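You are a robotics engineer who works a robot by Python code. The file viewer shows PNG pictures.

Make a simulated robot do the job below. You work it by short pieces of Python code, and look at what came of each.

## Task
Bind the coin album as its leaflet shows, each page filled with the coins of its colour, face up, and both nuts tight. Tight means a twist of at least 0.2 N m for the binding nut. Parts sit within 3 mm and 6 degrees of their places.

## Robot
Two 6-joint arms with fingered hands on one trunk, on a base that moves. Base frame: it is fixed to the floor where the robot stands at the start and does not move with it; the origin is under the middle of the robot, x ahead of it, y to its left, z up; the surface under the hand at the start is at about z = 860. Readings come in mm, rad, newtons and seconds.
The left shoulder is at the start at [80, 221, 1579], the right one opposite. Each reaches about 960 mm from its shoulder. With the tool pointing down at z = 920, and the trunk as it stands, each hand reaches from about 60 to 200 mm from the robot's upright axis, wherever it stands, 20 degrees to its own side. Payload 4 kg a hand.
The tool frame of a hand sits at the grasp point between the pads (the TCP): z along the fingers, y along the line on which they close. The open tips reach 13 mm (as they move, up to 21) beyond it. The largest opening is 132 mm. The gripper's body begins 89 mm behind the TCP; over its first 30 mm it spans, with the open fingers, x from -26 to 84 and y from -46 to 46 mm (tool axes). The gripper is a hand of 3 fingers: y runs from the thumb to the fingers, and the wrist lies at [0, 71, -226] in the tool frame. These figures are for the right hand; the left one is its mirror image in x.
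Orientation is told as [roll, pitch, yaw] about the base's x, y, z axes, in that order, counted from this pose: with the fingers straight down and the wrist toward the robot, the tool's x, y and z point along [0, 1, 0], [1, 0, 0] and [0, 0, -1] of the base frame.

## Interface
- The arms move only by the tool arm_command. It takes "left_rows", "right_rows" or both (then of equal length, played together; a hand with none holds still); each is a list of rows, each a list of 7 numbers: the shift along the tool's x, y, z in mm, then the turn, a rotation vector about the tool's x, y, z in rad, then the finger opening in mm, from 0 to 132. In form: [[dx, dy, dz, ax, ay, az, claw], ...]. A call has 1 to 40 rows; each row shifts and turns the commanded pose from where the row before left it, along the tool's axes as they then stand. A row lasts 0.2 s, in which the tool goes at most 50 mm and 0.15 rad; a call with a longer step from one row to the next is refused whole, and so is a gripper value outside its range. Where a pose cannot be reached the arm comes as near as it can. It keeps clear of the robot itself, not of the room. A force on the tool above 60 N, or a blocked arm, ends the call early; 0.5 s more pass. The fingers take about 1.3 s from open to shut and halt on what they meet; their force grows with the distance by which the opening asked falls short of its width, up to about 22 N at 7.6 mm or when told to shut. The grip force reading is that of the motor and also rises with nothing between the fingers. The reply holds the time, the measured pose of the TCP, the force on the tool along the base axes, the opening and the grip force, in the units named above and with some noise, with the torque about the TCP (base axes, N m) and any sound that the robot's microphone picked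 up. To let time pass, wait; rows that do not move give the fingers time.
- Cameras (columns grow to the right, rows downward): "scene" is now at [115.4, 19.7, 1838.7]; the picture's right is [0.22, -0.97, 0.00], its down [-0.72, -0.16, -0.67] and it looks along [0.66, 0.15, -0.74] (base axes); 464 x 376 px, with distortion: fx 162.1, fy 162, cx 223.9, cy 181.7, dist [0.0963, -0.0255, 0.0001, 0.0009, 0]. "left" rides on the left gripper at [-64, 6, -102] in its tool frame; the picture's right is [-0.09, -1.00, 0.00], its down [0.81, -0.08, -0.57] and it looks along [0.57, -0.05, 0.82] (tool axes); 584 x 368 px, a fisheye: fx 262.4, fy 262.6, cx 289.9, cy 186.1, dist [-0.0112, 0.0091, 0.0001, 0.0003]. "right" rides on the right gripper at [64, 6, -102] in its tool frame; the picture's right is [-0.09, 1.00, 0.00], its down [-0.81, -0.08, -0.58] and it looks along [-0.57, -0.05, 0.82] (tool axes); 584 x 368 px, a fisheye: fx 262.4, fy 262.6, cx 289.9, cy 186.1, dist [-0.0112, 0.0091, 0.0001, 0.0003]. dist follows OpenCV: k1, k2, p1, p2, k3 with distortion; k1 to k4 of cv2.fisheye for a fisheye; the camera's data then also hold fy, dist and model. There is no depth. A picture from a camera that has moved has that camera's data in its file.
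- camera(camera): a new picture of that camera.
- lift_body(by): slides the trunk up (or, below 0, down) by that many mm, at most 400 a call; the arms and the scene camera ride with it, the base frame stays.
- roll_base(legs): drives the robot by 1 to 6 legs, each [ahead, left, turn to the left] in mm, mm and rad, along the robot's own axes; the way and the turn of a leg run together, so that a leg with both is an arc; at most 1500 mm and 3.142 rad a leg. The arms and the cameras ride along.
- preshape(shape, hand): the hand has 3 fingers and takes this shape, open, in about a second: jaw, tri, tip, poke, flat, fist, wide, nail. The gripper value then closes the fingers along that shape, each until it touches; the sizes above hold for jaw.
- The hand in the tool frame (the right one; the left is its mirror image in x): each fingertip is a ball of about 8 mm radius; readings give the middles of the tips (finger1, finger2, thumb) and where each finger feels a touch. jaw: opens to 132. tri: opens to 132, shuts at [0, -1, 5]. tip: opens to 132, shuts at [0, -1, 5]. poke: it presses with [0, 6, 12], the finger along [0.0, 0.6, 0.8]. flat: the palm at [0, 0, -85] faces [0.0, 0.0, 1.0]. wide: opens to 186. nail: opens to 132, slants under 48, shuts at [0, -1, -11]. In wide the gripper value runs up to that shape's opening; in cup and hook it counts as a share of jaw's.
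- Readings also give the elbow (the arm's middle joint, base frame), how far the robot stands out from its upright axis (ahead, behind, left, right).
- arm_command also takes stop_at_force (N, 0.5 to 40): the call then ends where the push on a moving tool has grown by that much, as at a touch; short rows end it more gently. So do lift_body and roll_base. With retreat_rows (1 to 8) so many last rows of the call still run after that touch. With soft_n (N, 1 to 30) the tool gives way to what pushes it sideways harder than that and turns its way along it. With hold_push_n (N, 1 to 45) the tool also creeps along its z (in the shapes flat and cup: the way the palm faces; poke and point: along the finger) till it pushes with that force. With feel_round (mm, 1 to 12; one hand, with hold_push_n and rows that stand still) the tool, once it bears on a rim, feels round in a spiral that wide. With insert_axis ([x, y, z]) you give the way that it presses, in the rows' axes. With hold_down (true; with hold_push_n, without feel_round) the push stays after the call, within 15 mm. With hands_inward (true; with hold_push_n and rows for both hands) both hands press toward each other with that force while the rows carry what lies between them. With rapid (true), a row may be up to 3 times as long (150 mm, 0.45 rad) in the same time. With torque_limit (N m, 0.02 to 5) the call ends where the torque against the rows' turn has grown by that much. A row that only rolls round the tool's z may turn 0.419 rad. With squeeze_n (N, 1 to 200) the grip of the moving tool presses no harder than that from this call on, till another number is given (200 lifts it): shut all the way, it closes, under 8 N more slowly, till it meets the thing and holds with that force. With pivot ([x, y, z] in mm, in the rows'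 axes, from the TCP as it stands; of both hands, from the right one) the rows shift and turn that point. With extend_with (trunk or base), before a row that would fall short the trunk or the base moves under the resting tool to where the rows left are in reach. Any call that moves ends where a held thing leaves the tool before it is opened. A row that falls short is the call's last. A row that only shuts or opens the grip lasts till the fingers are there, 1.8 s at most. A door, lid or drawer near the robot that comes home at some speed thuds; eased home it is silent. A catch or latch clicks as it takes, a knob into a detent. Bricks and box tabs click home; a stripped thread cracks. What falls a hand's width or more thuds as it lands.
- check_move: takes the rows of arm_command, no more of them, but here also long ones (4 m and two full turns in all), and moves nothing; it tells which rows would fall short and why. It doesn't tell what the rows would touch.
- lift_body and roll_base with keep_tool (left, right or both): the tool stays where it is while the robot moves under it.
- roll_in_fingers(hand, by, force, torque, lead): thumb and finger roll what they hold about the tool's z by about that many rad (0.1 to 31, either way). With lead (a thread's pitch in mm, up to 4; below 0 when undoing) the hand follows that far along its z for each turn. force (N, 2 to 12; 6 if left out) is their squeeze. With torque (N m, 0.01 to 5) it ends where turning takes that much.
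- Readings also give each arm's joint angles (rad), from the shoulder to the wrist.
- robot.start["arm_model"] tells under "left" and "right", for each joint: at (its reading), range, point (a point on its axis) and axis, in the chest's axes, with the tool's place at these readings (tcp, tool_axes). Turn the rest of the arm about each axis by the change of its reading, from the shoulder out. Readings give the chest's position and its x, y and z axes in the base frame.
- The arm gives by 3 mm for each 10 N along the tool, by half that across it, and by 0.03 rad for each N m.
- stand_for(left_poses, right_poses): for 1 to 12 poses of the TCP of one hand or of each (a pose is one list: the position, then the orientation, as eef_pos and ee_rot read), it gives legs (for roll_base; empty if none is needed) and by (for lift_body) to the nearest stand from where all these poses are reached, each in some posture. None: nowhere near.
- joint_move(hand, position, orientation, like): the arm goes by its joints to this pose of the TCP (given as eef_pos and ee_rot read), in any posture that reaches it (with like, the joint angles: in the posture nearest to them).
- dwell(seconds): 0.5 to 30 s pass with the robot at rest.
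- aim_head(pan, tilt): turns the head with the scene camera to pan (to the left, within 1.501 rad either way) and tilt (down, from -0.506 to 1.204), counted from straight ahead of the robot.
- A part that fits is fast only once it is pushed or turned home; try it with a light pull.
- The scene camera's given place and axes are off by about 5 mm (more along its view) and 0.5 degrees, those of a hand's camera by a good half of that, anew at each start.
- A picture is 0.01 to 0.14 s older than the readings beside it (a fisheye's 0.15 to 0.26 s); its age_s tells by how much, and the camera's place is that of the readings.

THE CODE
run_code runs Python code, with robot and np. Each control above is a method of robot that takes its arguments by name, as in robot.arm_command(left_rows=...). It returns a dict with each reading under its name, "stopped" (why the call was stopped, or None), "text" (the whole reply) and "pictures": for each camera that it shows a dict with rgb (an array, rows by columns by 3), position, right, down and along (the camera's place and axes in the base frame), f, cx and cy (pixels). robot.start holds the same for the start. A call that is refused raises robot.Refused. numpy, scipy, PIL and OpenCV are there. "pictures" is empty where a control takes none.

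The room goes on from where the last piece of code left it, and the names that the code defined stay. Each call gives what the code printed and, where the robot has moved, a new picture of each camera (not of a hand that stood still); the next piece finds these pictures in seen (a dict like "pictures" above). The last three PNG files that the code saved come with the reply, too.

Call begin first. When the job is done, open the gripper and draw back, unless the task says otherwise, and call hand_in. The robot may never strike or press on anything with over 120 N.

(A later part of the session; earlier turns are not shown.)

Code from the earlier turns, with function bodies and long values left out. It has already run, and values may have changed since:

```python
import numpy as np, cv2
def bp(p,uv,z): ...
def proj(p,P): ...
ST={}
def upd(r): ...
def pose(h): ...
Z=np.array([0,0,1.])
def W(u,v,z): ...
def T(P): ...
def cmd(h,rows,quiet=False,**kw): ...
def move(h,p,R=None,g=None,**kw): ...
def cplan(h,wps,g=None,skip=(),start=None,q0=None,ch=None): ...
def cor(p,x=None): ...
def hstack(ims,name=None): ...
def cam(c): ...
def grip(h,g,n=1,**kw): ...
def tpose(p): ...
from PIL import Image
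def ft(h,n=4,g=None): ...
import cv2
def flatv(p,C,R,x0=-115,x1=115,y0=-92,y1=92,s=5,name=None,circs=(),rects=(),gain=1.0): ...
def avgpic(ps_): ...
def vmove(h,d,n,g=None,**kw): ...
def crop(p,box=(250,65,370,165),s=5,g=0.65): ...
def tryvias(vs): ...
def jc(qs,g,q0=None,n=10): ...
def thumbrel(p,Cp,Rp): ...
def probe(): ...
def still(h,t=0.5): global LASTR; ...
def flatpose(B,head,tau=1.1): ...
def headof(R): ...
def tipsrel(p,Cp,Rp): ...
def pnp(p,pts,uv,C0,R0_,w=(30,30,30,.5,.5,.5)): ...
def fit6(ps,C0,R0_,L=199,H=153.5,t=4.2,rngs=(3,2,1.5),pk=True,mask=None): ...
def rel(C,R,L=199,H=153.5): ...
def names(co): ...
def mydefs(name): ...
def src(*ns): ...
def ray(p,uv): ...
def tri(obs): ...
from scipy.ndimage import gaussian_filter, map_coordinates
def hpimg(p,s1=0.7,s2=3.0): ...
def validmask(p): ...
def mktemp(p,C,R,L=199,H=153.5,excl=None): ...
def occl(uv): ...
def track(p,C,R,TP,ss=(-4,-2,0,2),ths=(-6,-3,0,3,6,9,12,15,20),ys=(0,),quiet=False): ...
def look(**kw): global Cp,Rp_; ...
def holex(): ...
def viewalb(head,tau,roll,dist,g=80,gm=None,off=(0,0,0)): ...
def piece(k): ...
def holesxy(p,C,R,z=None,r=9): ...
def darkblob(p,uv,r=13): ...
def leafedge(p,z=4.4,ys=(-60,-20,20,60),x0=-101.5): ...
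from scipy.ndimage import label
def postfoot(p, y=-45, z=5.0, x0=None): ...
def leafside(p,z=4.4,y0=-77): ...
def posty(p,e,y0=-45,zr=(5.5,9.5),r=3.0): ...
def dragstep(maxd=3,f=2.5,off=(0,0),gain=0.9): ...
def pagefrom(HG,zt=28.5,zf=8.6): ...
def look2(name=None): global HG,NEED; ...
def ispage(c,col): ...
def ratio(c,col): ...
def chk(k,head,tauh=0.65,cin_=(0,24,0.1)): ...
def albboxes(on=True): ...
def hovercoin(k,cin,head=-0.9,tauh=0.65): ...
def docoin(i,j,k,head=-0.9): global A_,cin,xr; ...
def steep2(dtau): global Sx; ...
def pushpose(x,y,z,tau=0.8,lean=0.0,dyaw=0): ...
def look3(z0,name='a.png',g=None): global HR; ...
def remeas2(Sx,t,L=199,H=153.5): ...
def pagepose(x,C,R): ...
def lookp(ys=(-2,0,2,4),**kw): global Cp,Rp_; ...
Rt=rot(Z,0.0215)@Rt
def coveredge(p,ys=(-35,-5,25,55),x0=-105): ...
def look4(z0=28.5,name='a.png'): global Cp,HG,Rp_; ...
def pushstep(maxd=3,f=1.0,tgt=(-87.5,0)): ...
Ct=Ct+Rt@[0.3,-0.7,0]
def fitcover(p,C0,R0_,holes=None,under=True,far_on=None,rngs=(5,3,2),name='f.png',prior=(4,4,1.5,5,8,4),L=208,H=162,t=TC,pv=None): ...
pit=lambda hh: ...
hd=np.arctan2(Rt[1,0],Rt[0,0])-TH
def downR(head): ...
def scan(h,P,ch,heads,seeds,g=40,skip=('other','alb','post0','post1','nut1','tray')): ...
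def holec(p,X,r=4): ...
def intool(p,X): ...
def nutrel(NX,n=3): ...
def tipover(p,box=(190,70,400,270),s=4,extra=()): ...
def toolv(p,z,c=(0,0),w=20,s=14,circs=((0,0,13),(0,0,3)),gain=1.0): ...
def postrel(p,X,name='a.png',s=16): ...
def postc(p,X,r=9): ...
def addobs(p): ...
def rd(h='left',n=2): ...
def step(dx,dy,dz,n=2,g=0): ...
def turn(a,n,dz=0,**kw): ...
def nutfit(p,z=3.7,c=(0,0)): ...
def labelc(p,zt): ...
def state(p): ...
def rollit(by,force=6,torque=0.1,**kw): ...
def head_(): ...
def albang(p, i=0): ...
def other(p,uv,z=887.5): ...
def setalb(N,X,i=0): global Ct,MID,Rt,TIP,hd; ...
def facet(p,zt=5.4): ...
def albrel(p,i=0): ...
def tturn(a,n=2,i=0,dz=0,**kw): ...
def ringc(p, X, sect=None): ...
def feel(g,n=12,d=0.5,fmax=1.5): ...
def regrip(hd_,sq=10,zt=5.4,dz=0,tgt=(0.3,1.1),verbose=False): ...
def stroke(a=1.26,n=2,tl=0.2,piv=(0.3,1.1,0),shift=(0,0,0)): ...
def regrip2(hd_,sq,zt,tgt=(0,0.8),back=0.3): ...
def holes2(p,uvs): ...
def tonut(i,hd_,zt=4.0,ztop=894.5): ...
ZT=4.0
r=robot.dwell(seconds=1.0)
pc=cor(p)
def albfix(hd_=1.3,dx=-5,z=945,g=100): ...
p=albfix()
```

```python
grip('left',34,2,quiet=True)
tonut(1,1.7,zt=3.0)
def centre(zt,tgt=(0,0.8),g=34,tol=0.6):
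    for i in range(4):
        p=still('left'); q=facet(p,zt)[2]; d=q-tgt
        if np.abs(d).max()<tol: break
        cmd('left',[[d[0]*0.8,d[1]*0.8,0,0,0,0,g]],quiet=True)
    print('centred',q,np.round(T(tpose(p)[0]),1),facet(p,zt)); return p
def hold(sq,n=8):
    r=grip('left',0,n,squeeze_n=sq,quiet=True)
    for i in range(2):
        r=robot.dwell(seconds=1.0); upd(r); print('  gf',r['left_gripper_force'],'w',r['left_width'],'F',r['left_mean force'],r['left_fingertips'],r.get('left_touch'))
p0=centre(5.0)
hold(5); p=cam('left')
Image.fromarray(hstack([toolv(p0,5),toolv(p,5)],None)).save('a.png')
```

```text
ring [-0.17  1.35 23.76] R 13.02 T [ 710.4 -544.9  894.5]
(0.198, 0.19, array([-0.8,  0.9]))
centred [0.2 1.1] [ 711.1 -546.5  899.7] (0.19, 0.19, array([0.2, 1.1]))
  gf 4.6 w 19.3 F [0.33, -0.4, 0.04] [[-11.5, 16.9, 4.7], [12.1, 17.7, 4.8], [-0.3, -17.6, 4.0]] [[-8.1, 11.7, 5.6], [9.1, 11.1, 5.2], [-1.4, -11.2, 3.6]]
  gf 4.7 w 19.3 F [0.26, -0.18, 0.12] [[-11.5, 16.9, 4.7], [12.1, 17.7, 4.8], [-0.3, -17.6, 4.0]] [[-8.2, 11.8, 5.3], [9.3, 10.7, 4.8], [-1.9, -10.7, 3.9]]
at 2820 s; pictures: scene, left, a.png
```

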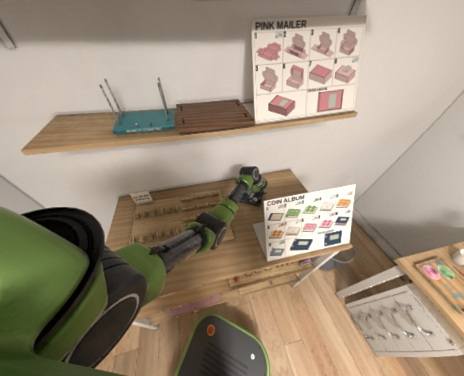

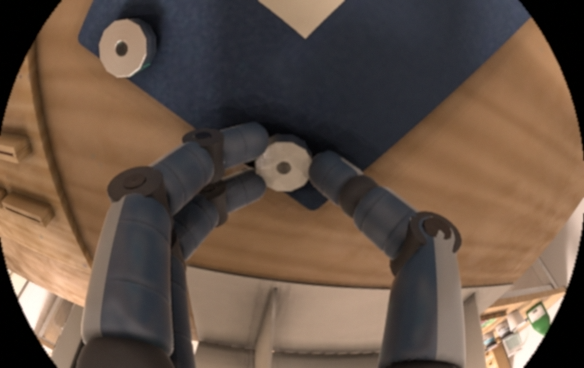

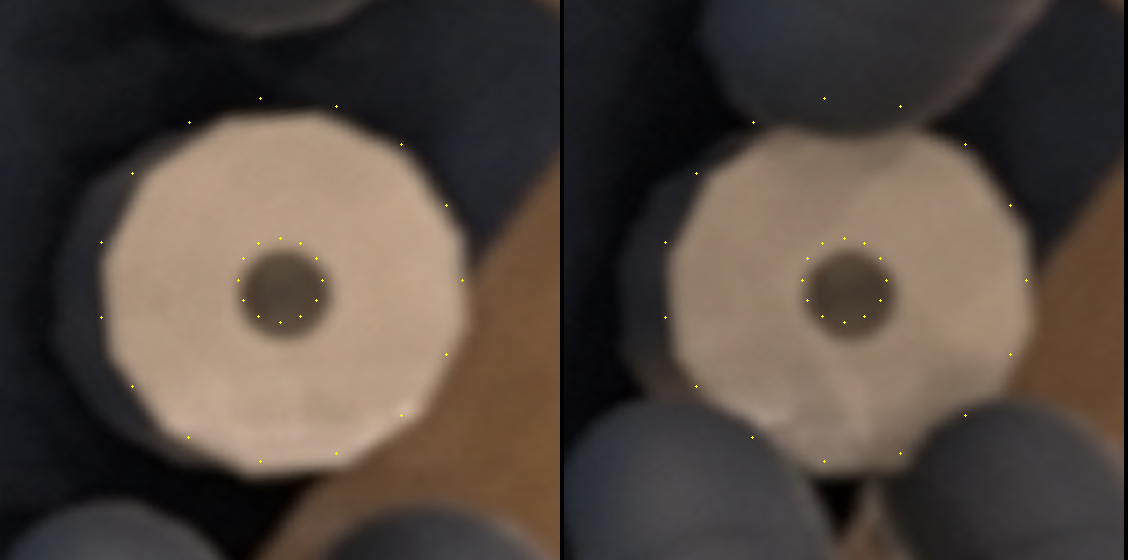

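```python
cmd('left',[[0,0,0.8,0,0,0,0]],quiet=True,squeeze_n=8)
vmove('left',W(-28,10,0),14,g=0,stop_at_force=8)
vmove('left',W(1.0,-0.3,0),1,g=0,quiet=True)
ZT=4.6
ok=stroke(a=1.05,n=3,tl=0.12); print(ST['left_width'])
def regrip3(hd_,sq,zt,dz=0,zmin=None):
    grip('left',32,3,quiet=True)
    a=head_()-hd_; n=max(1,int(np.ceil(abs(a)/0.14)))
    cmd('left',[[0,0,-1.5,0,0,0,32]]+[[0,0,0,0,0,a/n,32]]*n+[[0,0,1.5+dz,0,0,0,32]],quiet=True)
    for i in range(3):
        p=centre(zt,g=32,tol=0.7)
        if LASTR.get('left_touch') is None and LASTR['left_mean force'][2]<0.8: break
        print('  on cover',LASTR.get('left_touch'),LASTR['left_mean force']); cmd('left',[[0,0,-0.6,0,0,0,32]],quiet=True)
    q=facet(p,zt)[2]; assert np.abs(q-(0,0.8)).max()<1.3
    r=grip('left',0,7,squeeze_n=sq,quiet=True); r=robot.dwell(seconds=1.0); upd(r); t=r.get('left_touch')
    print('grip',r['left_gripper_force'],r['left_width'],r['left_mean force'],t); assert t and all(x is not None for x in t) and r['left_width']>6
for s_ in range(2):
    if not ok: break
    regrip3(1.9,8,ZT); ok=stroke(a=1.26,n=3,tl=0.12); print(ST['left_width'])
p=cam('left'); Image.fromarray(hstack([toolv(p,ZT),crop(p,(220,100,360,240),s=4,g=0.8)],None)).save('a.png')
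```

```text
t=2824.3 left T=[ 685.7 -535.5  898.6] rpy=[-0.007, -0.003, 1.696] F=[ 3.  -1.4  0.8] w=17.2 gf=8.2  left_touch=[[-10.0, 11.2, 5.0], [8.3, 10.5, 5.2], [-1.0, -11.5, 3.8]]
  head 1.35  F [-0.9 -0.4  0.2] Tz 0.04 0.05 facet (0.038, 0.12, array([-2.1,  1. ])) z 900.5 tz [5.1, 5.0, 4.0]
  head 1.0  F [-0.5  1.1 -0.1] Tz 0.05 0.07 facet (-0.019, 0.12, array([-1.3,  1. ])) z 898.2 tz [5.3, 4.9, 4.1]
  head 0.65  F [ 0.9  0.1 -0.5] Tz 0.13 0.09 facet (-0.109, 0.16, array([-1. ,  1.3])) z 898.5 tz [4.6, 5.6, 3.9]
17.1
centred [-0.1  1.1] [ 685.6 -536.3  899.4] (0.091, 0.18, array([-0.1,  1.1]))
grip 7.9 19.4 [1.08, 0.14, -0.04] [[-8.9, 10.8, 4.9], [7.9, 11.6, 4.8], [1.3, -11.2, 3.3]]
  head 1.48  F [-0.7 -0.1 -0.2] Tz -0.01 0.03 facet (-0.259, 0.16, array([0.9, 0.9])) z 899.1 tz [5.1, 5.1, 4.6]
  head 1.06  F [-0.1 -0.8 -0.2] Tz 0.09 0.09 facet (0.03, 0.17, array([0.9, 0.9])) z 898.7 tz [4.6, 4.2, 4.5]
  head 0.64  F [ 0.9 -0.6 -0.1] Tz 0.08 0.06 facet (0.026, 0.18, array([0.2, 1.1])) z 899.3 tz [5.1, 4.2, 4.4]
19.1
centred [-0.4  0.6] [ 685.2 -534.4  899.5] (0.222, 0.17, array([-0.4,  0.6]))
grip 8.5 18.7 [-0.5, -0.4, 0.01] [[-8.5, 11.1, 4.9], [9.0, 10.1, 4.7], [-0.7, -11.5, 4.2]]
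  head 1.48  F [2.3 0.3 0.3] Tz 0.11 0.08 facet (-0.151, 0.18, array([-0.9,  1.6])) z 900.2 tz [5.0, 5.7, 4.2]
  head 1.06  F [ 2.7 -0.4  0.1] Tz 0.16 0.09 facet (0.229, 0.13, array([-1.7,  1.7])) z 899.2 tz [4.9, 5.7, 4.6]
  head 0.64  F [ 2.6  0.5 -0.1] Tz 0.07 0.1 facet (-0.194, 0.19, array([-5. ,  0.9])) z 898.8 tz [5.0, 5.1, 4.3]
17.2
at 2862 s; pictures: scene, left, a.png
```

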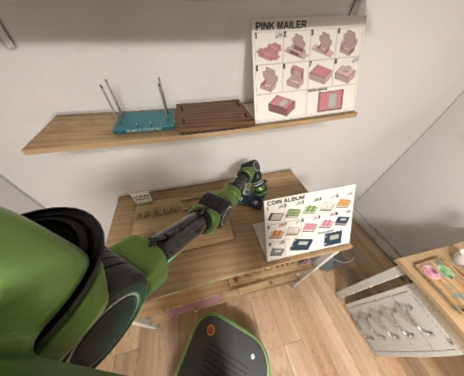

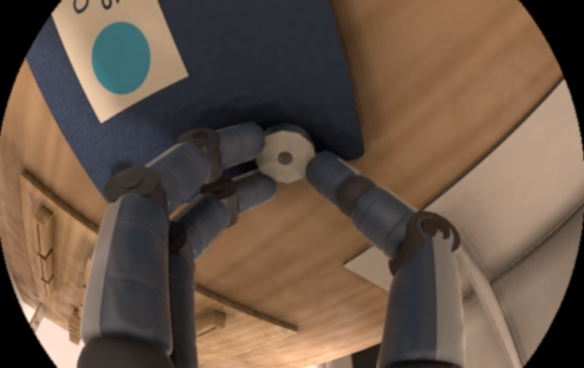

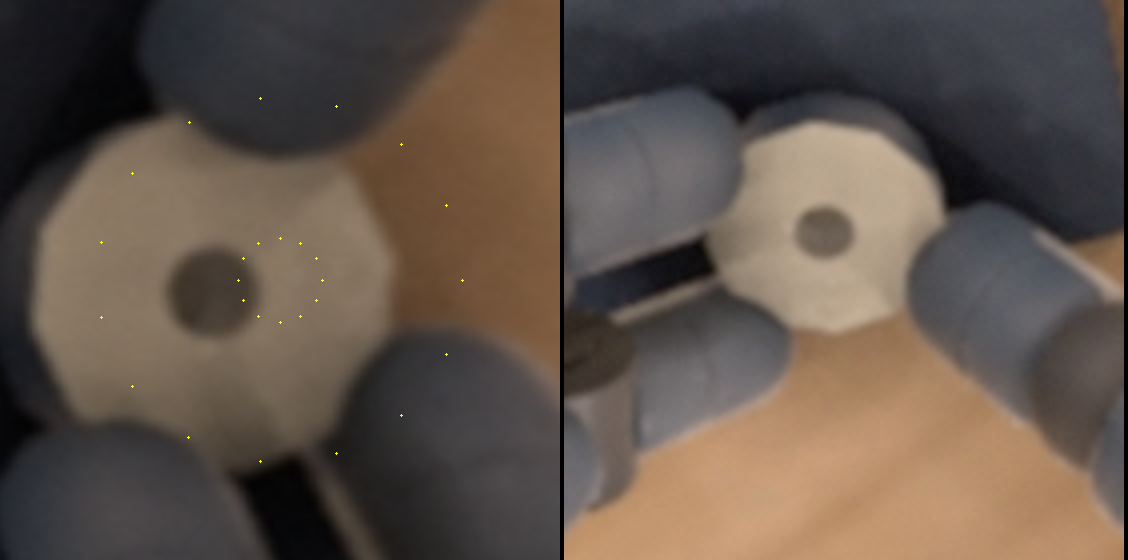

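```python
def tighten(i,hd0,hd1,goal,sq=200,da=0.13,zt=4.6,dz=0):
    regrip3(hd0,sq,zt,dz=dz); grip('left',0,3,quiet=True)
    F,T0,_,_=ft('left',4); p=avgpic([cam('left') for _ in range(2)]); q0=facet(p,zt); print('start',q0,'T0',round(T0[2],3),'gf',ST['left_gripper_force'],'w',ST['left_width']); out=[]
    while head_()-da>hd1:
        r=cmd('left',[[0,0,0,0,0,da/2,0]]*2,quiet=True,torque_limit=goal+0.08,pivot=[0,0.8,0]); Td=r['left_wrist_torque'][2]; snd=[l for l in r['text'].split('\n') if 'sound' in l.lower()]
        F,Tq,_,_=ft('left',2); R=pose('left')[1]; p=avgpic([cam('left') for _ in range(2)]); f=facet(p,zt); Ft=R.T@F
        print('head',round(head_(),2),(r['stopped'] or '')[:30],'F',np.round(Ft,1),'Tz',Td,round(Tq[2],3),'gf',ST['left_gripper_force'],'w',ST['left_width'],'facet',f,'alb',albn(p,i),snd); out.append((Td+2*Tq[2])/3)
        if r['stopped'] or snd or abs(Ft[2])>6 or np.abs(f[2]-(0,1)).max()>3 or np.mean(out[-2:])>goal: break
    Image.fromarray(hstack([toolv(p,zt),crop(p,(220,100,360,240),s=4,g=0.8)],None)).save('a.png')
def albn(p,i):
    # album angle from the label's disc as seen from the tool
    try:
        tp,tR=tpose(p); s=2; im=flatv(p,np.r_[tp[:2],883.5],Rt,20,130,-75,75,s=s).astype(float)
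        m=(im[...,2]>im[...,0]+25)&(im[...,1]>im[...,0]+25)&(im[...,1]>75); lb,n=label(m); k=np.argmax(np.bincount(lb.ravel())[1:])+1; Y,X=np.nonzero(lb==k)
        if len(X)<0.85*np.pi*(17.8*s)**2: return None
        x,y=20+X.mean()/s,75-Y.mean()/s; return round(float(hd+np.pi/2+np.arctan2(y,x)-np.arctan2((-32.5,57.5)[i],71.3)),3)
    except Exception as e: return None
tighten(1,1.9,0.62,0.27)
```

```text
centred [-0.3  0.9] [ 688.4 -539.6  900.6] (0.029, 0.18, array([-0.3,  0.9]))
grip 22.1 17.2 [0.7, -0.35, 0.12] [[-8.3, 12.1, 4.1], [7.5, 12.3, 4.8], [0.6, -8.8, 4.4]]
start (0.023, 0.15, array([-0. ,  1.8])) T0 0.045 gf 22.0 w 17.1
head 1.78  F [ 1.4  2.2 -0.1] Tz 0.12 0.125 gf 22.2 w 17.1 facet (0.007, 0.09, array([0.1, 2. ])) alb None []
head 1.65  F [1.  0.5 0. ] Tz 0.17 0.155 gf 22.0 w 15.9 facet (-0.002, 0.17, array([-0.1,  1.8])) alb None []
head 1.52  F [ 0.  -0.5 -0. ] Tz 0.17 0.135 gf 21.9 w 15.9 facet (-0.013, 0.18, array([-0. ,  1.6])) alb None []
head 1.39  F [0.5 1.2 0. ] Tz 0.17 0.145 gf 22.0 w 15.9 facet (-0.02, 0.19, array([-0.1,  1.8])) alb None []
head 1.26  F [0.8 0.3 0.1] Tz 0.2 0.165 gf 21.8 w 15.9 facet (-0.017, 0.17, array([-0.1,  1.7])) alb None []
head 1.12  F [ 0.4  0.2 -0.2] Tz 0.22 0.145 gf 21.7 w 15.9 facet (-0.005, 0.16, array([-0.1,  1.9])) alb None []
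head 1.0  F [ 0.4  0.4 -0. ] Tz 0.25 0.185 gf 22.1 w 15.9 facet (-0.021, 0.18, array([0. , 1.8])) alb None []
head 0.87  F [1.8 0.  0.3] Tz 0.23 0.18 gf 22.2 w 15.9 facet (-0.011, 0.17, array([-0.2,  1.7])) alb 1.066 []
head 0.74  F [ 0.4  0.1 -0.1] Tz 0.2 0.2 gf 21.8 w 15.9 facet (-0.021, 0.14, array([-0.3,  2.4])) alb 1.05 []
at 2893 s; pictures: scene, left, a.png
```

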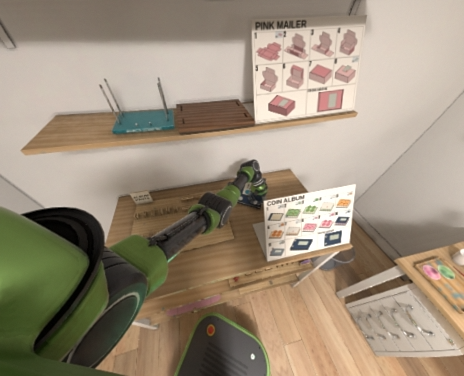

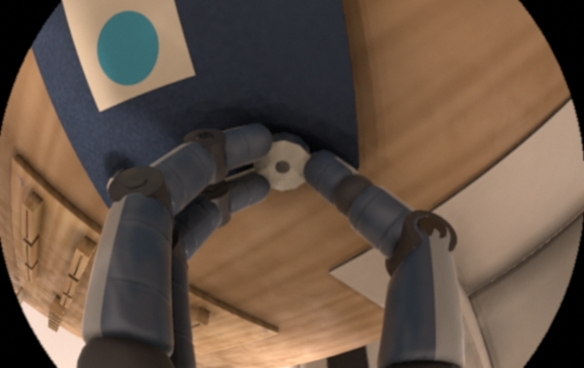

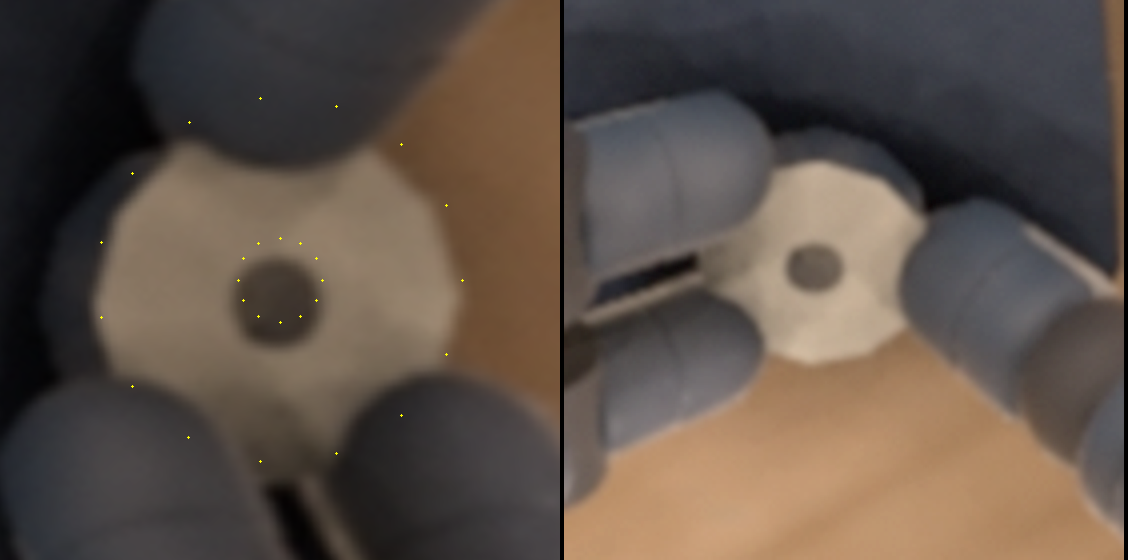

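```python
tighten(1,1.9,0.62,0.29,dz=0.3)
```

```text
centred [-0.2  0.5] [ 690.3 -540.1  898.4] (0.082, 0.17, array([-0.2,  0.5]))
grip 22.4 14.2 [1.1, -0.49, -0.04] [[-8.6, 11.0, 3.3], [10.4, 8.9, 4.3], [-1.1, -11.1, 3.2]]
start (0.137, 0.07, array([0.4, 0.7])) T0 -0.1 gf 21.8 w 14.2
head 1.77  F [ 0.6 -0.2  0. ] Tz 0.03 0.015 gf 22.2 w 13.7 facet (nan, nan, array([0.2, 0.9])) alb None []
head 1.64  F [ 2.   0.8 -0. ] Tz 0.09 0.125 gf 22.1 w 13.3 facet (nan, nan, array([-0.5,  1.1])) alb None []
head 1.52  F [1. 1. 0.] Tz 0.2 0.195 gf 21.7 w 12.9 facet (nan, nan, array([-1. ,  1.2])) alb None []
head 1.39  F [0.5 1.2 0.1] Tz 0.23 0.21 gf 21.8 w 12.9 facet (nan, nan, array([-1.4,  1.7])) alb None []
head 1.25  F [ 0.7 -0.3  0.1] Tz 0.01 -0.02 gf 21.5 w 13.3 facet (nan, nan, array([6.9, 4.7])) alb None []
at 2915 s; pictures: scene, left, a.png
```

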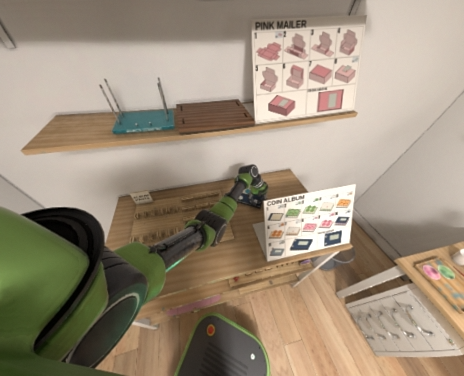

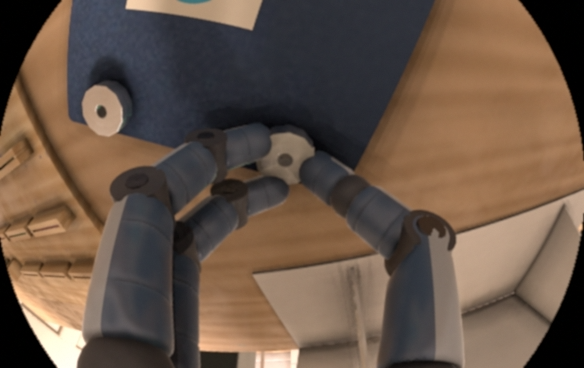

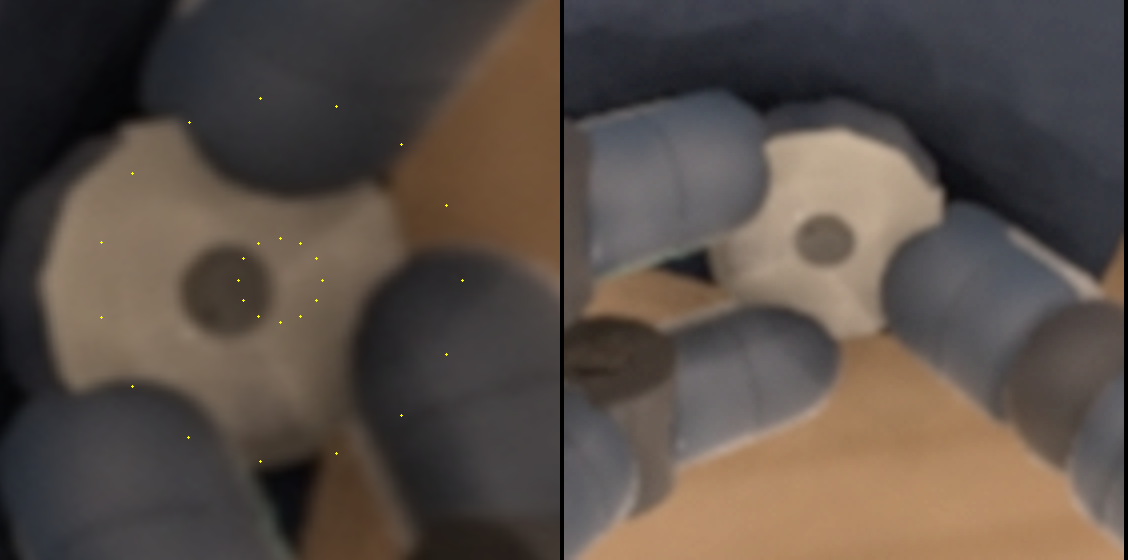

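```python
grip('left',36,3,quiet=True)
p=still('left'); tp,tR=tpose(p); q,N=ringc(p,tp+tR@[-3.8,0.8,4.6]); cmd('left',[[q[0]/2,(q[1]-0.8)/2,-0.3,0,0,0,36]]*2,quiet=True)
def probe(hd_,zt=4.6,sq=5):
    grip('left',32,2,quiet=True)
    a=head_()-hd_; n=max(1,int(np.ceil(abs(a)/0.14))); cmd('left',[[0,0,0,0,0,a/n,32]]*n,quiet=True)
    p=centre(zt,g=32,tol=0.8); f=facet(p,zt)
    grip('left',0,7,squeeze_n=sq,quiet=True); r=robot.dwell(seconds=1.0); upd(r)
    print('  head',round(head_(),2),'facet',f[0],'w',r['left_width'],'gf',r['left_gripper_force'],'Tz',r['left_wrist_torque'][2],r['left_fingertips'],r.get('left_touch')); grip('left',32,2,quiet=True)
for h_ in (1.3,1.5,1.7,1.9,2.05): probe(h_)
```

```text
ring [-4.74  0.59  4.6 ] R 12.88 T [ 692.7 -540.2  893.9]
centred [-0.4  0.6] [ 693.  -542.1  900. ] (0.088, 0.16, array([-0.4,  0.6]))
  head 1.3 facet 0.088 w 18.3 gf 4.6 Tz 0.01 [[-12.4, 17.5, 5.2], [12.6, 16.8, 4.9], [0.2, -18.2, 3.3]] [[-7.8, 11.7, 5.3], [7.0, 11.9, 5.3], [0.8, -10.7, 3.5]]
centred [-0.5  0.5] [ 694.6 -540.5  900.8] (-0.219, 0.2, array([-0.5,  0.5]))
  head 1.5 facet -0.219 w 16.4 gf 5.1 Tz 0.04 [[-11.7, 16.0, 4.9], [12.0, 14.7, 5.0], [-0.3, -17.9, 4.2]] [[-8.1, 11.6, 5.1], [6.5, 10.6, 4.6], [1.1, -11.1, 4.2]]
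centred [-0.2  0.3] [ 694.4 -541.6  900.1] (-0.027, 0.16, array([-0.2,  0.3]))
  head 1.7 facet -0.027 w 16.9 gf 5.1 Tz 0.02 [[-12.4, 17.2, 5.1], [12.5, 16.0, 5.2], [0.0, -16.4, 4.0]] [[-7.2, 13.1, 5.0], [8.9, 10.6, 4.5], [-1.0, -10.9, 3.8]]
centred [-0.5  0.5] [ 694.5 -541.5  898. ] (0.164, 0.18, array([-0.5,  0.5]))
  head 1.9 facet 0.164 w 13.4 gf 4.9 Tz 0.04 [[-12.0, 16.1, 4.7], [12.4, 13.9, 5.6], [0.5, -16.8, 3.7]] [[-9.0, 12.0, 4.4], [9.3, 9.7, 4.9], [-2.0, -10.7, 4.2]]
centred [0.2 0.6] [ 696.6 -541.1  899.4] (-0.211, 0.17, array([0.2, 0.6]))
  head 2.05 facet -0.211 w 17.0 gf 5.5 Tz 0.0 [[-11.5, 15.9, 7.2], [11.5, 17.1, 5.0], [-1.0, -17.7, 3.6]] [[-9.0, 11.2, 5.5], [8.4, 12.7, 4.6], [0.9, -11.3, 4.1]]
at 2951 s; pictures: scene, left
```

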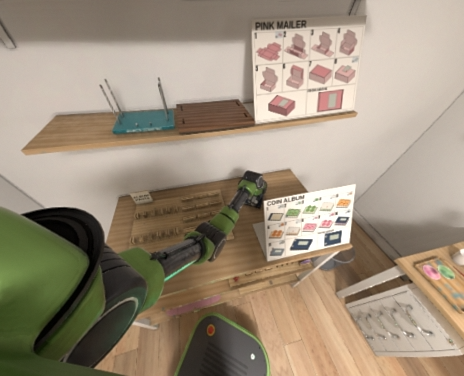

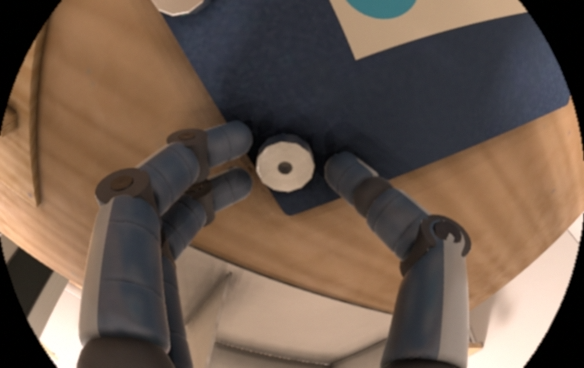

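```python
def facet(p,zt=5.4):
    tp,tR=tpose(p); pc,uv=holec(p,tp+tR@[0,0.7,zt],r=6); ot=tR.T@(np.array(pc['position'])-tp); dt=tR.T@ray(pc,uv)[0]; q=ot+dt*(zt-ot[2])/dt[2]
    th=np.radians(np.r_[np.arange(-50,14,1.5),np.arange(166,230,1.5)]); rs=np.arange(10.5,15.5,0.1)
    Pn=tp+(q+np.stack([np.cos(th)[:,None]*rs,np.sin(th)[:,None]*rs,0*th[:,None]*rs],-1))@tR.T
    uv=proj(pc,Pn.reshape(-1,3)).reshape(Pn.shape[:2]+(2,)).astype(np.float32); im=cv2.remap(pc['rgb'].astype(np.float32),uv[...,0],uv[...,1],cv2.INTER_CUBIC)
    f=im[...,2]+im[...,1]; d=np.clip(-np.gradient(gaussian_filter(f,(0.5,2)),axis=1),0,None)**3+1e-9; r=(d*rs).sum(1)/d.sum(1); s=(np.cos(th)>0)*1.
    A=np.c_[np.cos(12*th),np.sin(12*th),s,1-s,s*np.sin(th),(1-s)*np.sin(th),s*np.cos(th),(1-s)*np.cos(th)]; c=np.linalg.lstsq(A,r,rcond=None)[0]
    return round(float(np.arctan2(c[1],c[0])/12),3),round(float(np.hypot(c[0],c[1])),2),np.round(q[:2],1)
tighten(1,1.72,0.6,0.29,dz=-0.7,zt=5.2)
```

```text
centred [-0.1  0.4] [ 695.6 -541.8  900.7] (-0.018, 0.14, array([-0.1,  0.4]))
grip 22.2 14.5 [0.28, 0.87, 5.33] [[-6.7, 10.1, 11.5], [7.9, 11.2, 11.4], [-1.3, -10.5, 11.5]]
start (0.002, 0.17, array([ 3.9, -4.8])) T0 -0.062 gf 22.5 w 14.5
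head 1.6  F [ 1.4  1.3 -8.3] Tz 0.24 0.2 gf 22.4 w 14.4 facet (-0.192, 0.37, array([ 3.6, -4.6])) alb None []
at 2961 s; pictures: scene, left, a.png
```

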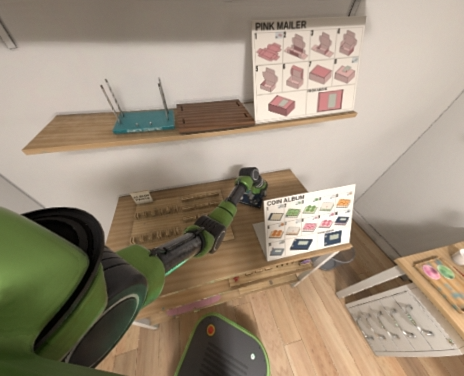

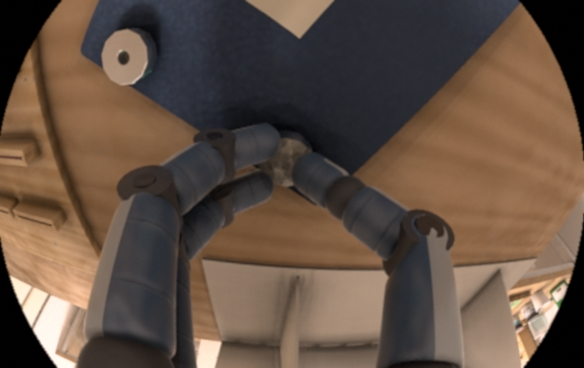

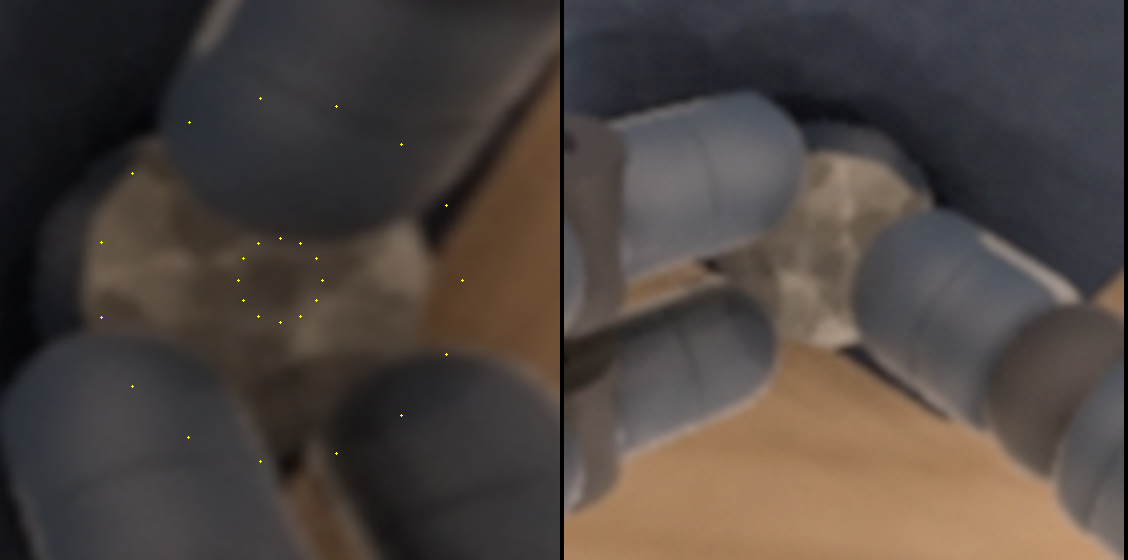

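```python
def goon(hd1,goal,da=0.12,fz=18):
    out=[]
    while head_()-da>hd1:
        r=cmd('left',[[0,0,0,0,0,da/2,0]]*2,quiet=True,torque_limit=0.15,pivot=[0,0.8,0]); Td=r['left_wrist_torque'][2]; snd=[l for l in r['text'].split('\n') if 'sound' in l.lower()]
        F,Tq,_,_=ft('left',3); R=pose('left')[1]; Ft=R.T@F; p=cam('left')
        print('head',round(head_(),2),(r['stopped'] or '')[:30],'F',np.round(Ft,1),'Tz',Td,round(Tq[2],3),'w',ST['left_width'],'touch',ST['left_touch'],snd); out.append((Td+3*Tq[2])/4)
        if r['stopped'] or snd or abs(Ft[2])>fz or np.mean(out[-2:])>goal or out[-1]<0.1: break
    return p
p=goon(0.7,0.28)
Image.fromarray(hstack([toolv(p,9),crop(p,(220,100,360,240),s=4,g=0.8)],None)).save('a.png')
```

```text
head 1.48  F [ 1.1 -1.4 -7.2] Tz 0.28 0.287 w 14.4 touch [[-6.8, 10.0, 11.8], [7.4, 10.9, 11.8], [1.6, -11.3, 11.1]] []
at 2964 s; pictures: scene, left, a.png
```

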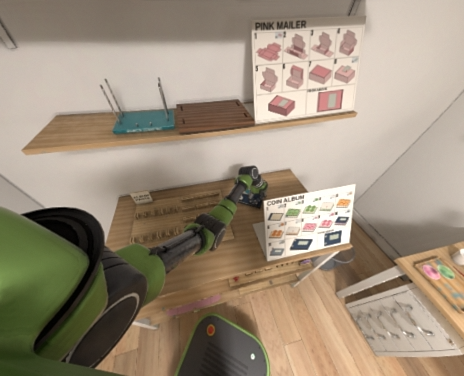

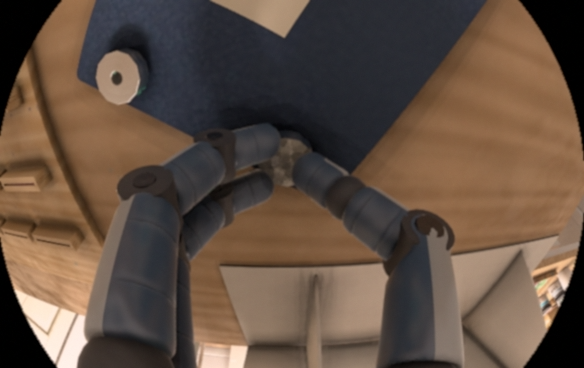

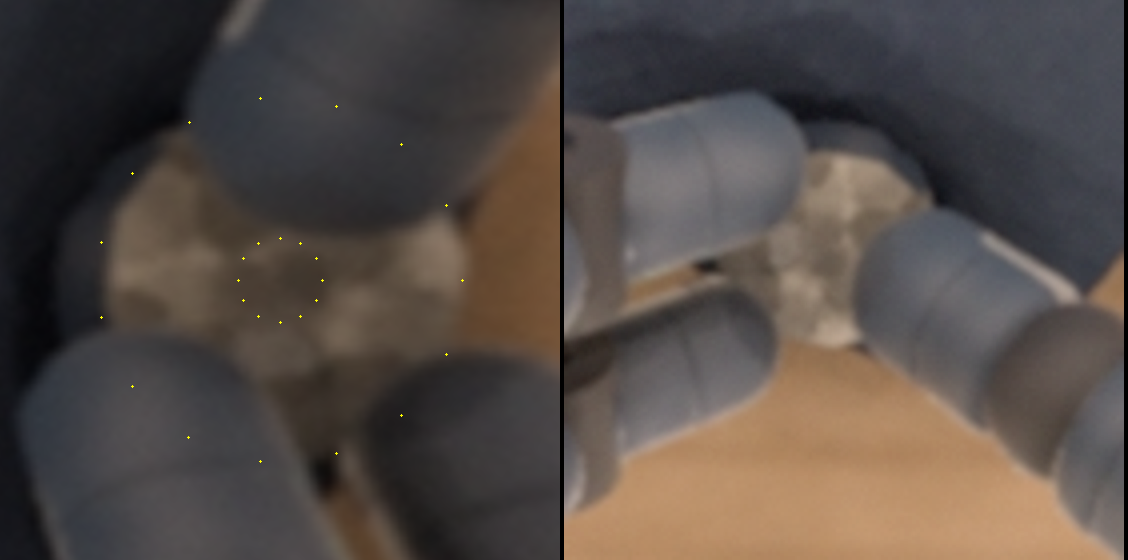

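```python
pa=p
p=goon(1.12,0.315,da=0.1)
Image.fromarray(hstack([toolv(pa,9,gain=1.5),toolv(p,9,gain=1.5)],None)).save('a.png')
```

```text
head 1.38  F [ 1.5  0.8 -7.4] Tz 0.27 0.28 w 14.4 touch [[-7.2, 10.1, 12.3], [6.1, 12.4, 12.4], [2.2, -10.9, 11.1]] []
head 1.28  F [ 1.4  1.3 -7.3] Tz 0.28 0.323 w 14.4 touch [[-7.8, 10.5, 12.3], [7.0, 12.2, 11.6], [2.5, -11.4, 11.2]] []
head 1.18  F [ 0.6 -0.8 -7.1] Tz 0.31 0.3 w 14.4 touch [[-8.5, 9.3, 12.2], [6.8, 12.1, 12.4], [2.7, -11.6, 11.0]] []
at 2971 s; pictures: scene, left, a.png
```

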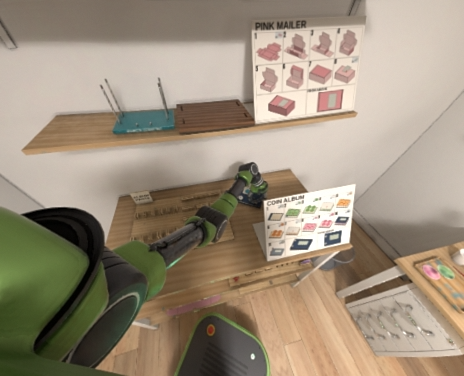

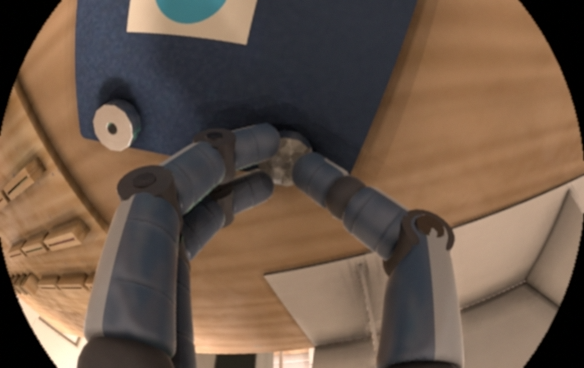

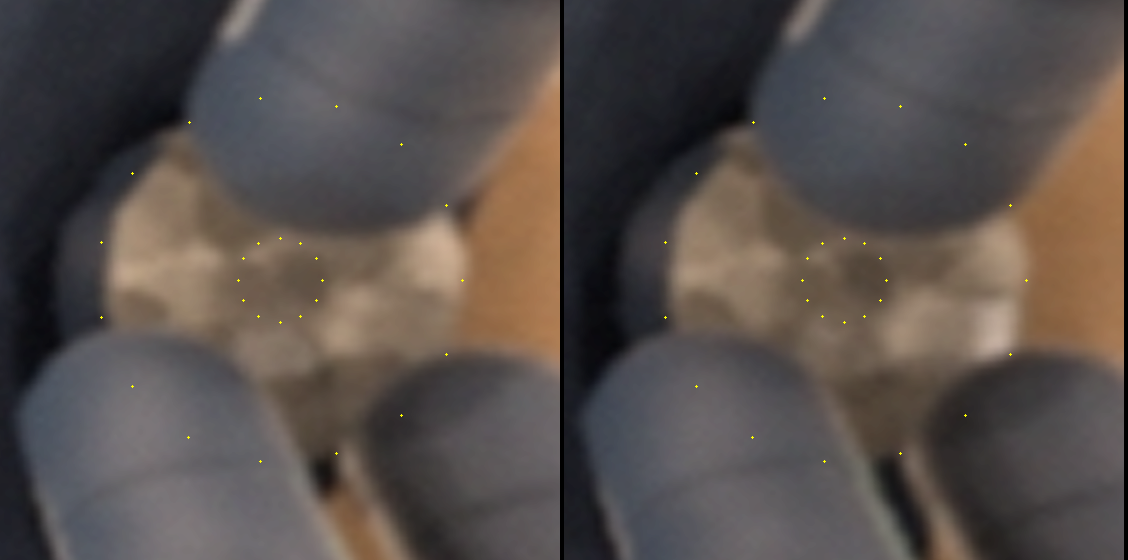

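```python
p=goon(0.78,0.335,da=0.12)
cmd('left',[[0,0,0,0,0,-0.05,0]],quiet=True)
grip('left',36,3,quiet=True)
p=still('left'); print(facet(p,8),T(tpose(p)[0]))
cmd('left',[[0,0,-10,0,0,0,36]]*3,quiet=True)
setalb(Ct+Rt@[-87.5,45,0]-W(15,-4,0),Ct+Rt@[-87.5,-45,0]-W(15,-4,0))
p=albfix()
Image.fromarray(p['rgb']).resize((584*2,368*2),Image.BICUBIC).save('l.png')
```

```text
head 1.07  F [ 2.1  1.4 -7.6] Tz 0.34 0.357 w 14.4 touch [[-7.7, 10.2, 11.8], [6.1, 11.9, 12.6], [3.8, -11.0, 10.9]] []
(-0.148, 0.16, array([-0.6,  0.1])) [ 694.18 -541.39  905.21]
album centre [ 793.2 -544.3  864.8] a 1.062
[ 740.42 -465.25  894.5 ] [ 693.44 -542.64  894.5 ] 90.5
album centre [ 791.9 -549.1  864.8] a 1.025
corners [[661.0, -564.0], [745.0, -426.0], [839.0, -672.0], [923.0, -534.0]]
at 2980 s; pictures: scene, left, l.png
```

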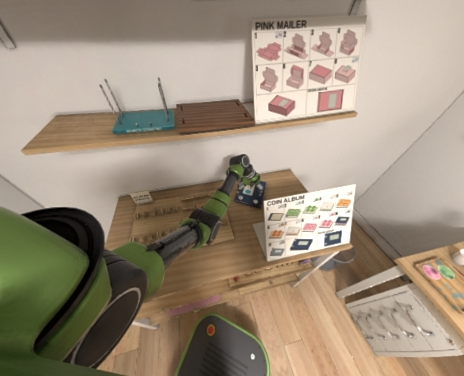

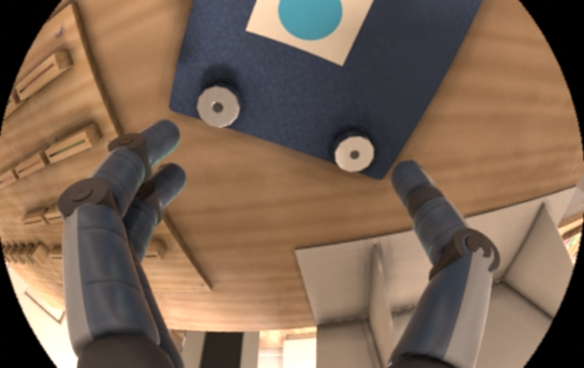

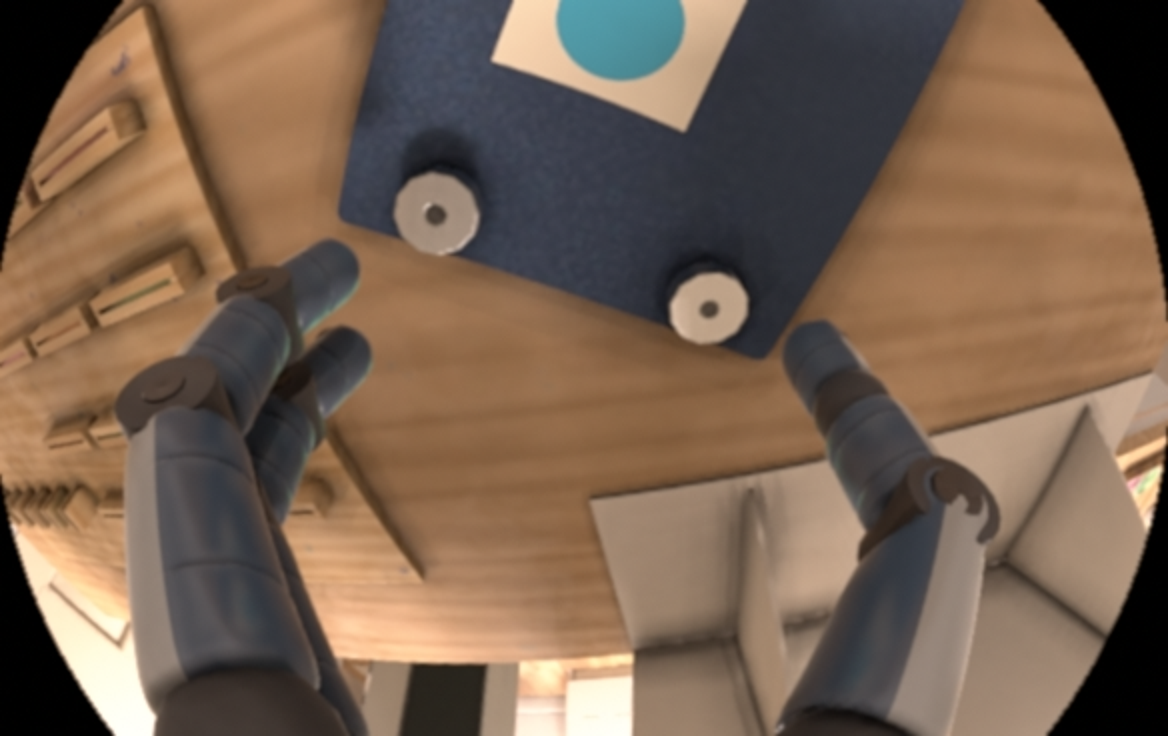

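```python
grip('left',34,2,quiet=True)
tonut(0,1.75,zt=2.6)
tighten(0,1.75,0.62,0.29,zt=4.8)
```

```text
ring [-3.89  3.32 22.02] R 12.63 T [ 742.8 -465.3  894.5]
(-0.152, 0.16, array([1.3, 0.6]))
centred [-0.4  0.9] [ 741.6 -465.9  901.8] (-0.146, 0.18, array([-0.4,  0.9]))
grip 22.4 15.0 [0.06, -0.68, 5.52] [[-7.0, 10.7, 11.7], [6.7, 11.4, 11.2], [0.4, -10.5, 9.3]]
start (0.225, 0.77, array([-1.4, -4. ])) T0 0.022 gf 21.8 w 15.0
head 1.63  F [ 0.5  0.6 -7.4] Tz 0.22 0.185 gf 21.9 w 14.9 facet (0.195, 0.51, array([-1.2, -3.7])) alb 1.053 []
at 2998 s; pictures: scene, left, a.png
```

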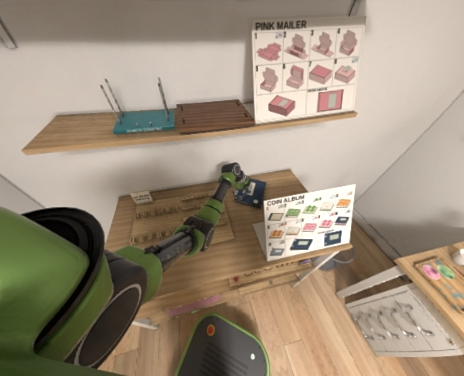

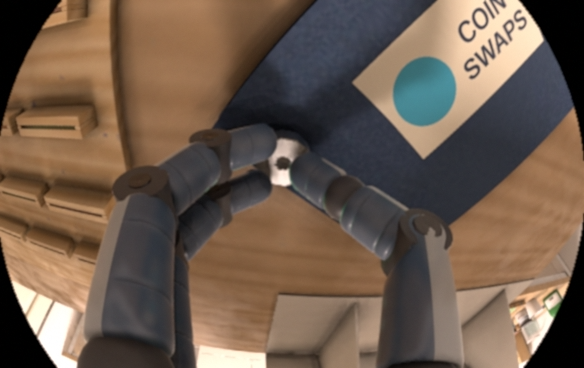

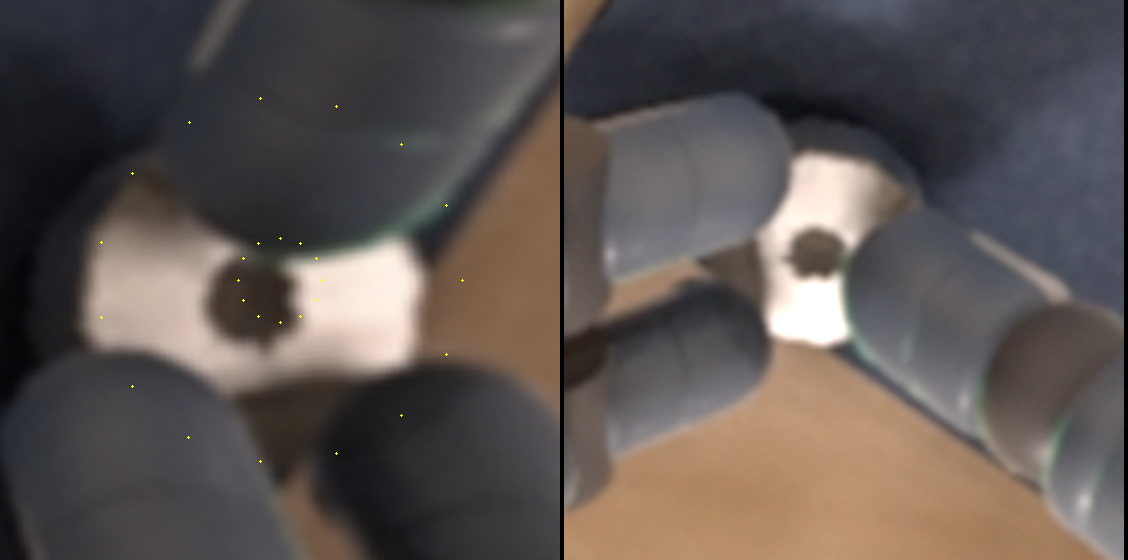

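```python
pa=cam('left')
p=goon(0.6,0.33,da=0.12)
Image.fromarray(hstack([toolv(pa,9,gain=1.0),toolv(p,9,gain=1.4)],None)).save('a.png')
```

```text
head 1.51  F [ 1.4 -0.9 -5. ] Tz 0.19 0.203 w 14.8 touch [[-6.8, 10.8, 11.0], [7.0, 12.0, 12.1], [1.5, -10.4, 10.6]] []
head 1.4 stopped in row 2 (left hand):  F [ 1.2  1.1 -2. ] Tz 0.09 0.127 w 14.3 touch [[-7.5, 11.1, 12.1], [7.0, 12.2, 11.6], [2.8, -10.2, 11.5]] []
at 3003 s; pictures: scene, left, a.png
```

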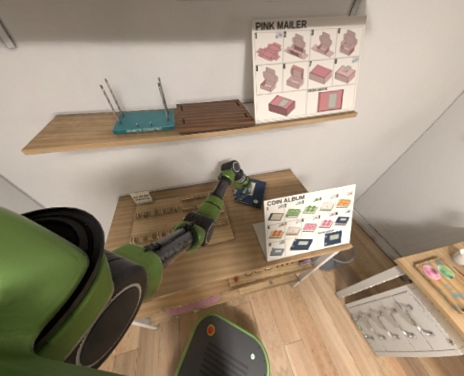

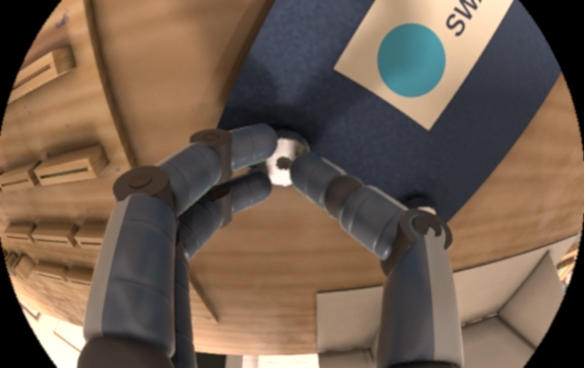

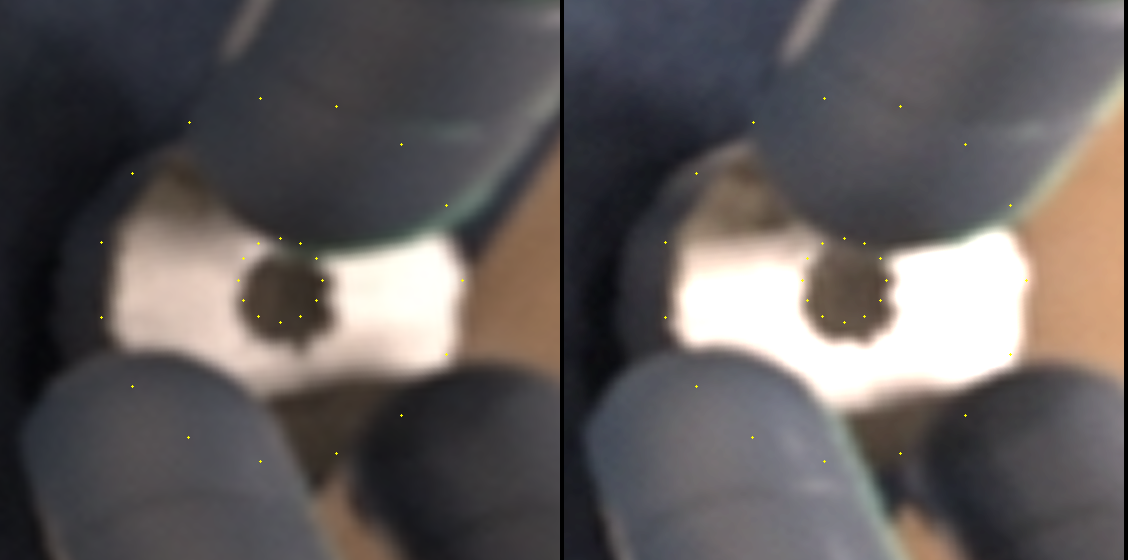

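```python
def goon(hd1,goal,da=0.12,fz=18,tl=0.3,i=0):
    out=[]
    while head_()-da>hd1:
        r=cmd('left',[[0,0,0,0,0,da/2,0]]*2,quiet=True,torque_limit=tl,pivot=[0,0.8,0]); Td=r['left_wrist_torque'][2]; snd=[l for l in r['text'].split('\n') if 'sound' in l.lower()]
        F,Tq,_,_=ft('left',3); R=pose('left')[1]; Ft=R.T@F; p=cam('left')
        print('head',round(head_(),2),(r['stopped'] or ''),'F',np.round(Ft,1),'Tz',Td,round(Tq[2],3),'w',ST['left_width'],'touch',ST['left_touch'],'alb',albn(p,i),snd); out.append((Td+3*Tq[2])/4)
        if r['stopped'] or snd or abs(Ft[2])>fz or np.mean(out[-2:])>goal or out[-1]<0.1: break
    return p
cmd('left',[[0,0,1.0,0,0,0,0]],quiet=True)
pa=cam('left')
p=goon(0.6,0.33,da=0.12)
Image.fromarray(hstack([toolv(pa,9,gain=1.0),toolv(p,9,gain=1.4)],None)).save('a.png')
```

```text
head 1.36 stopped in row 2 (left hand): the torque grew by the amount asked; the commanded pose is now the measured one F [-0.2  0.  -2.3] Tz -0.04 -0.013 w 14.1 touch [[-6.6, 10.9, 12.5], [6.8, 13.3, 11.3], [3.0, -9.7, 11.7]] alb 1.012 []
at 3006 s; pictures: scene, a.png
```

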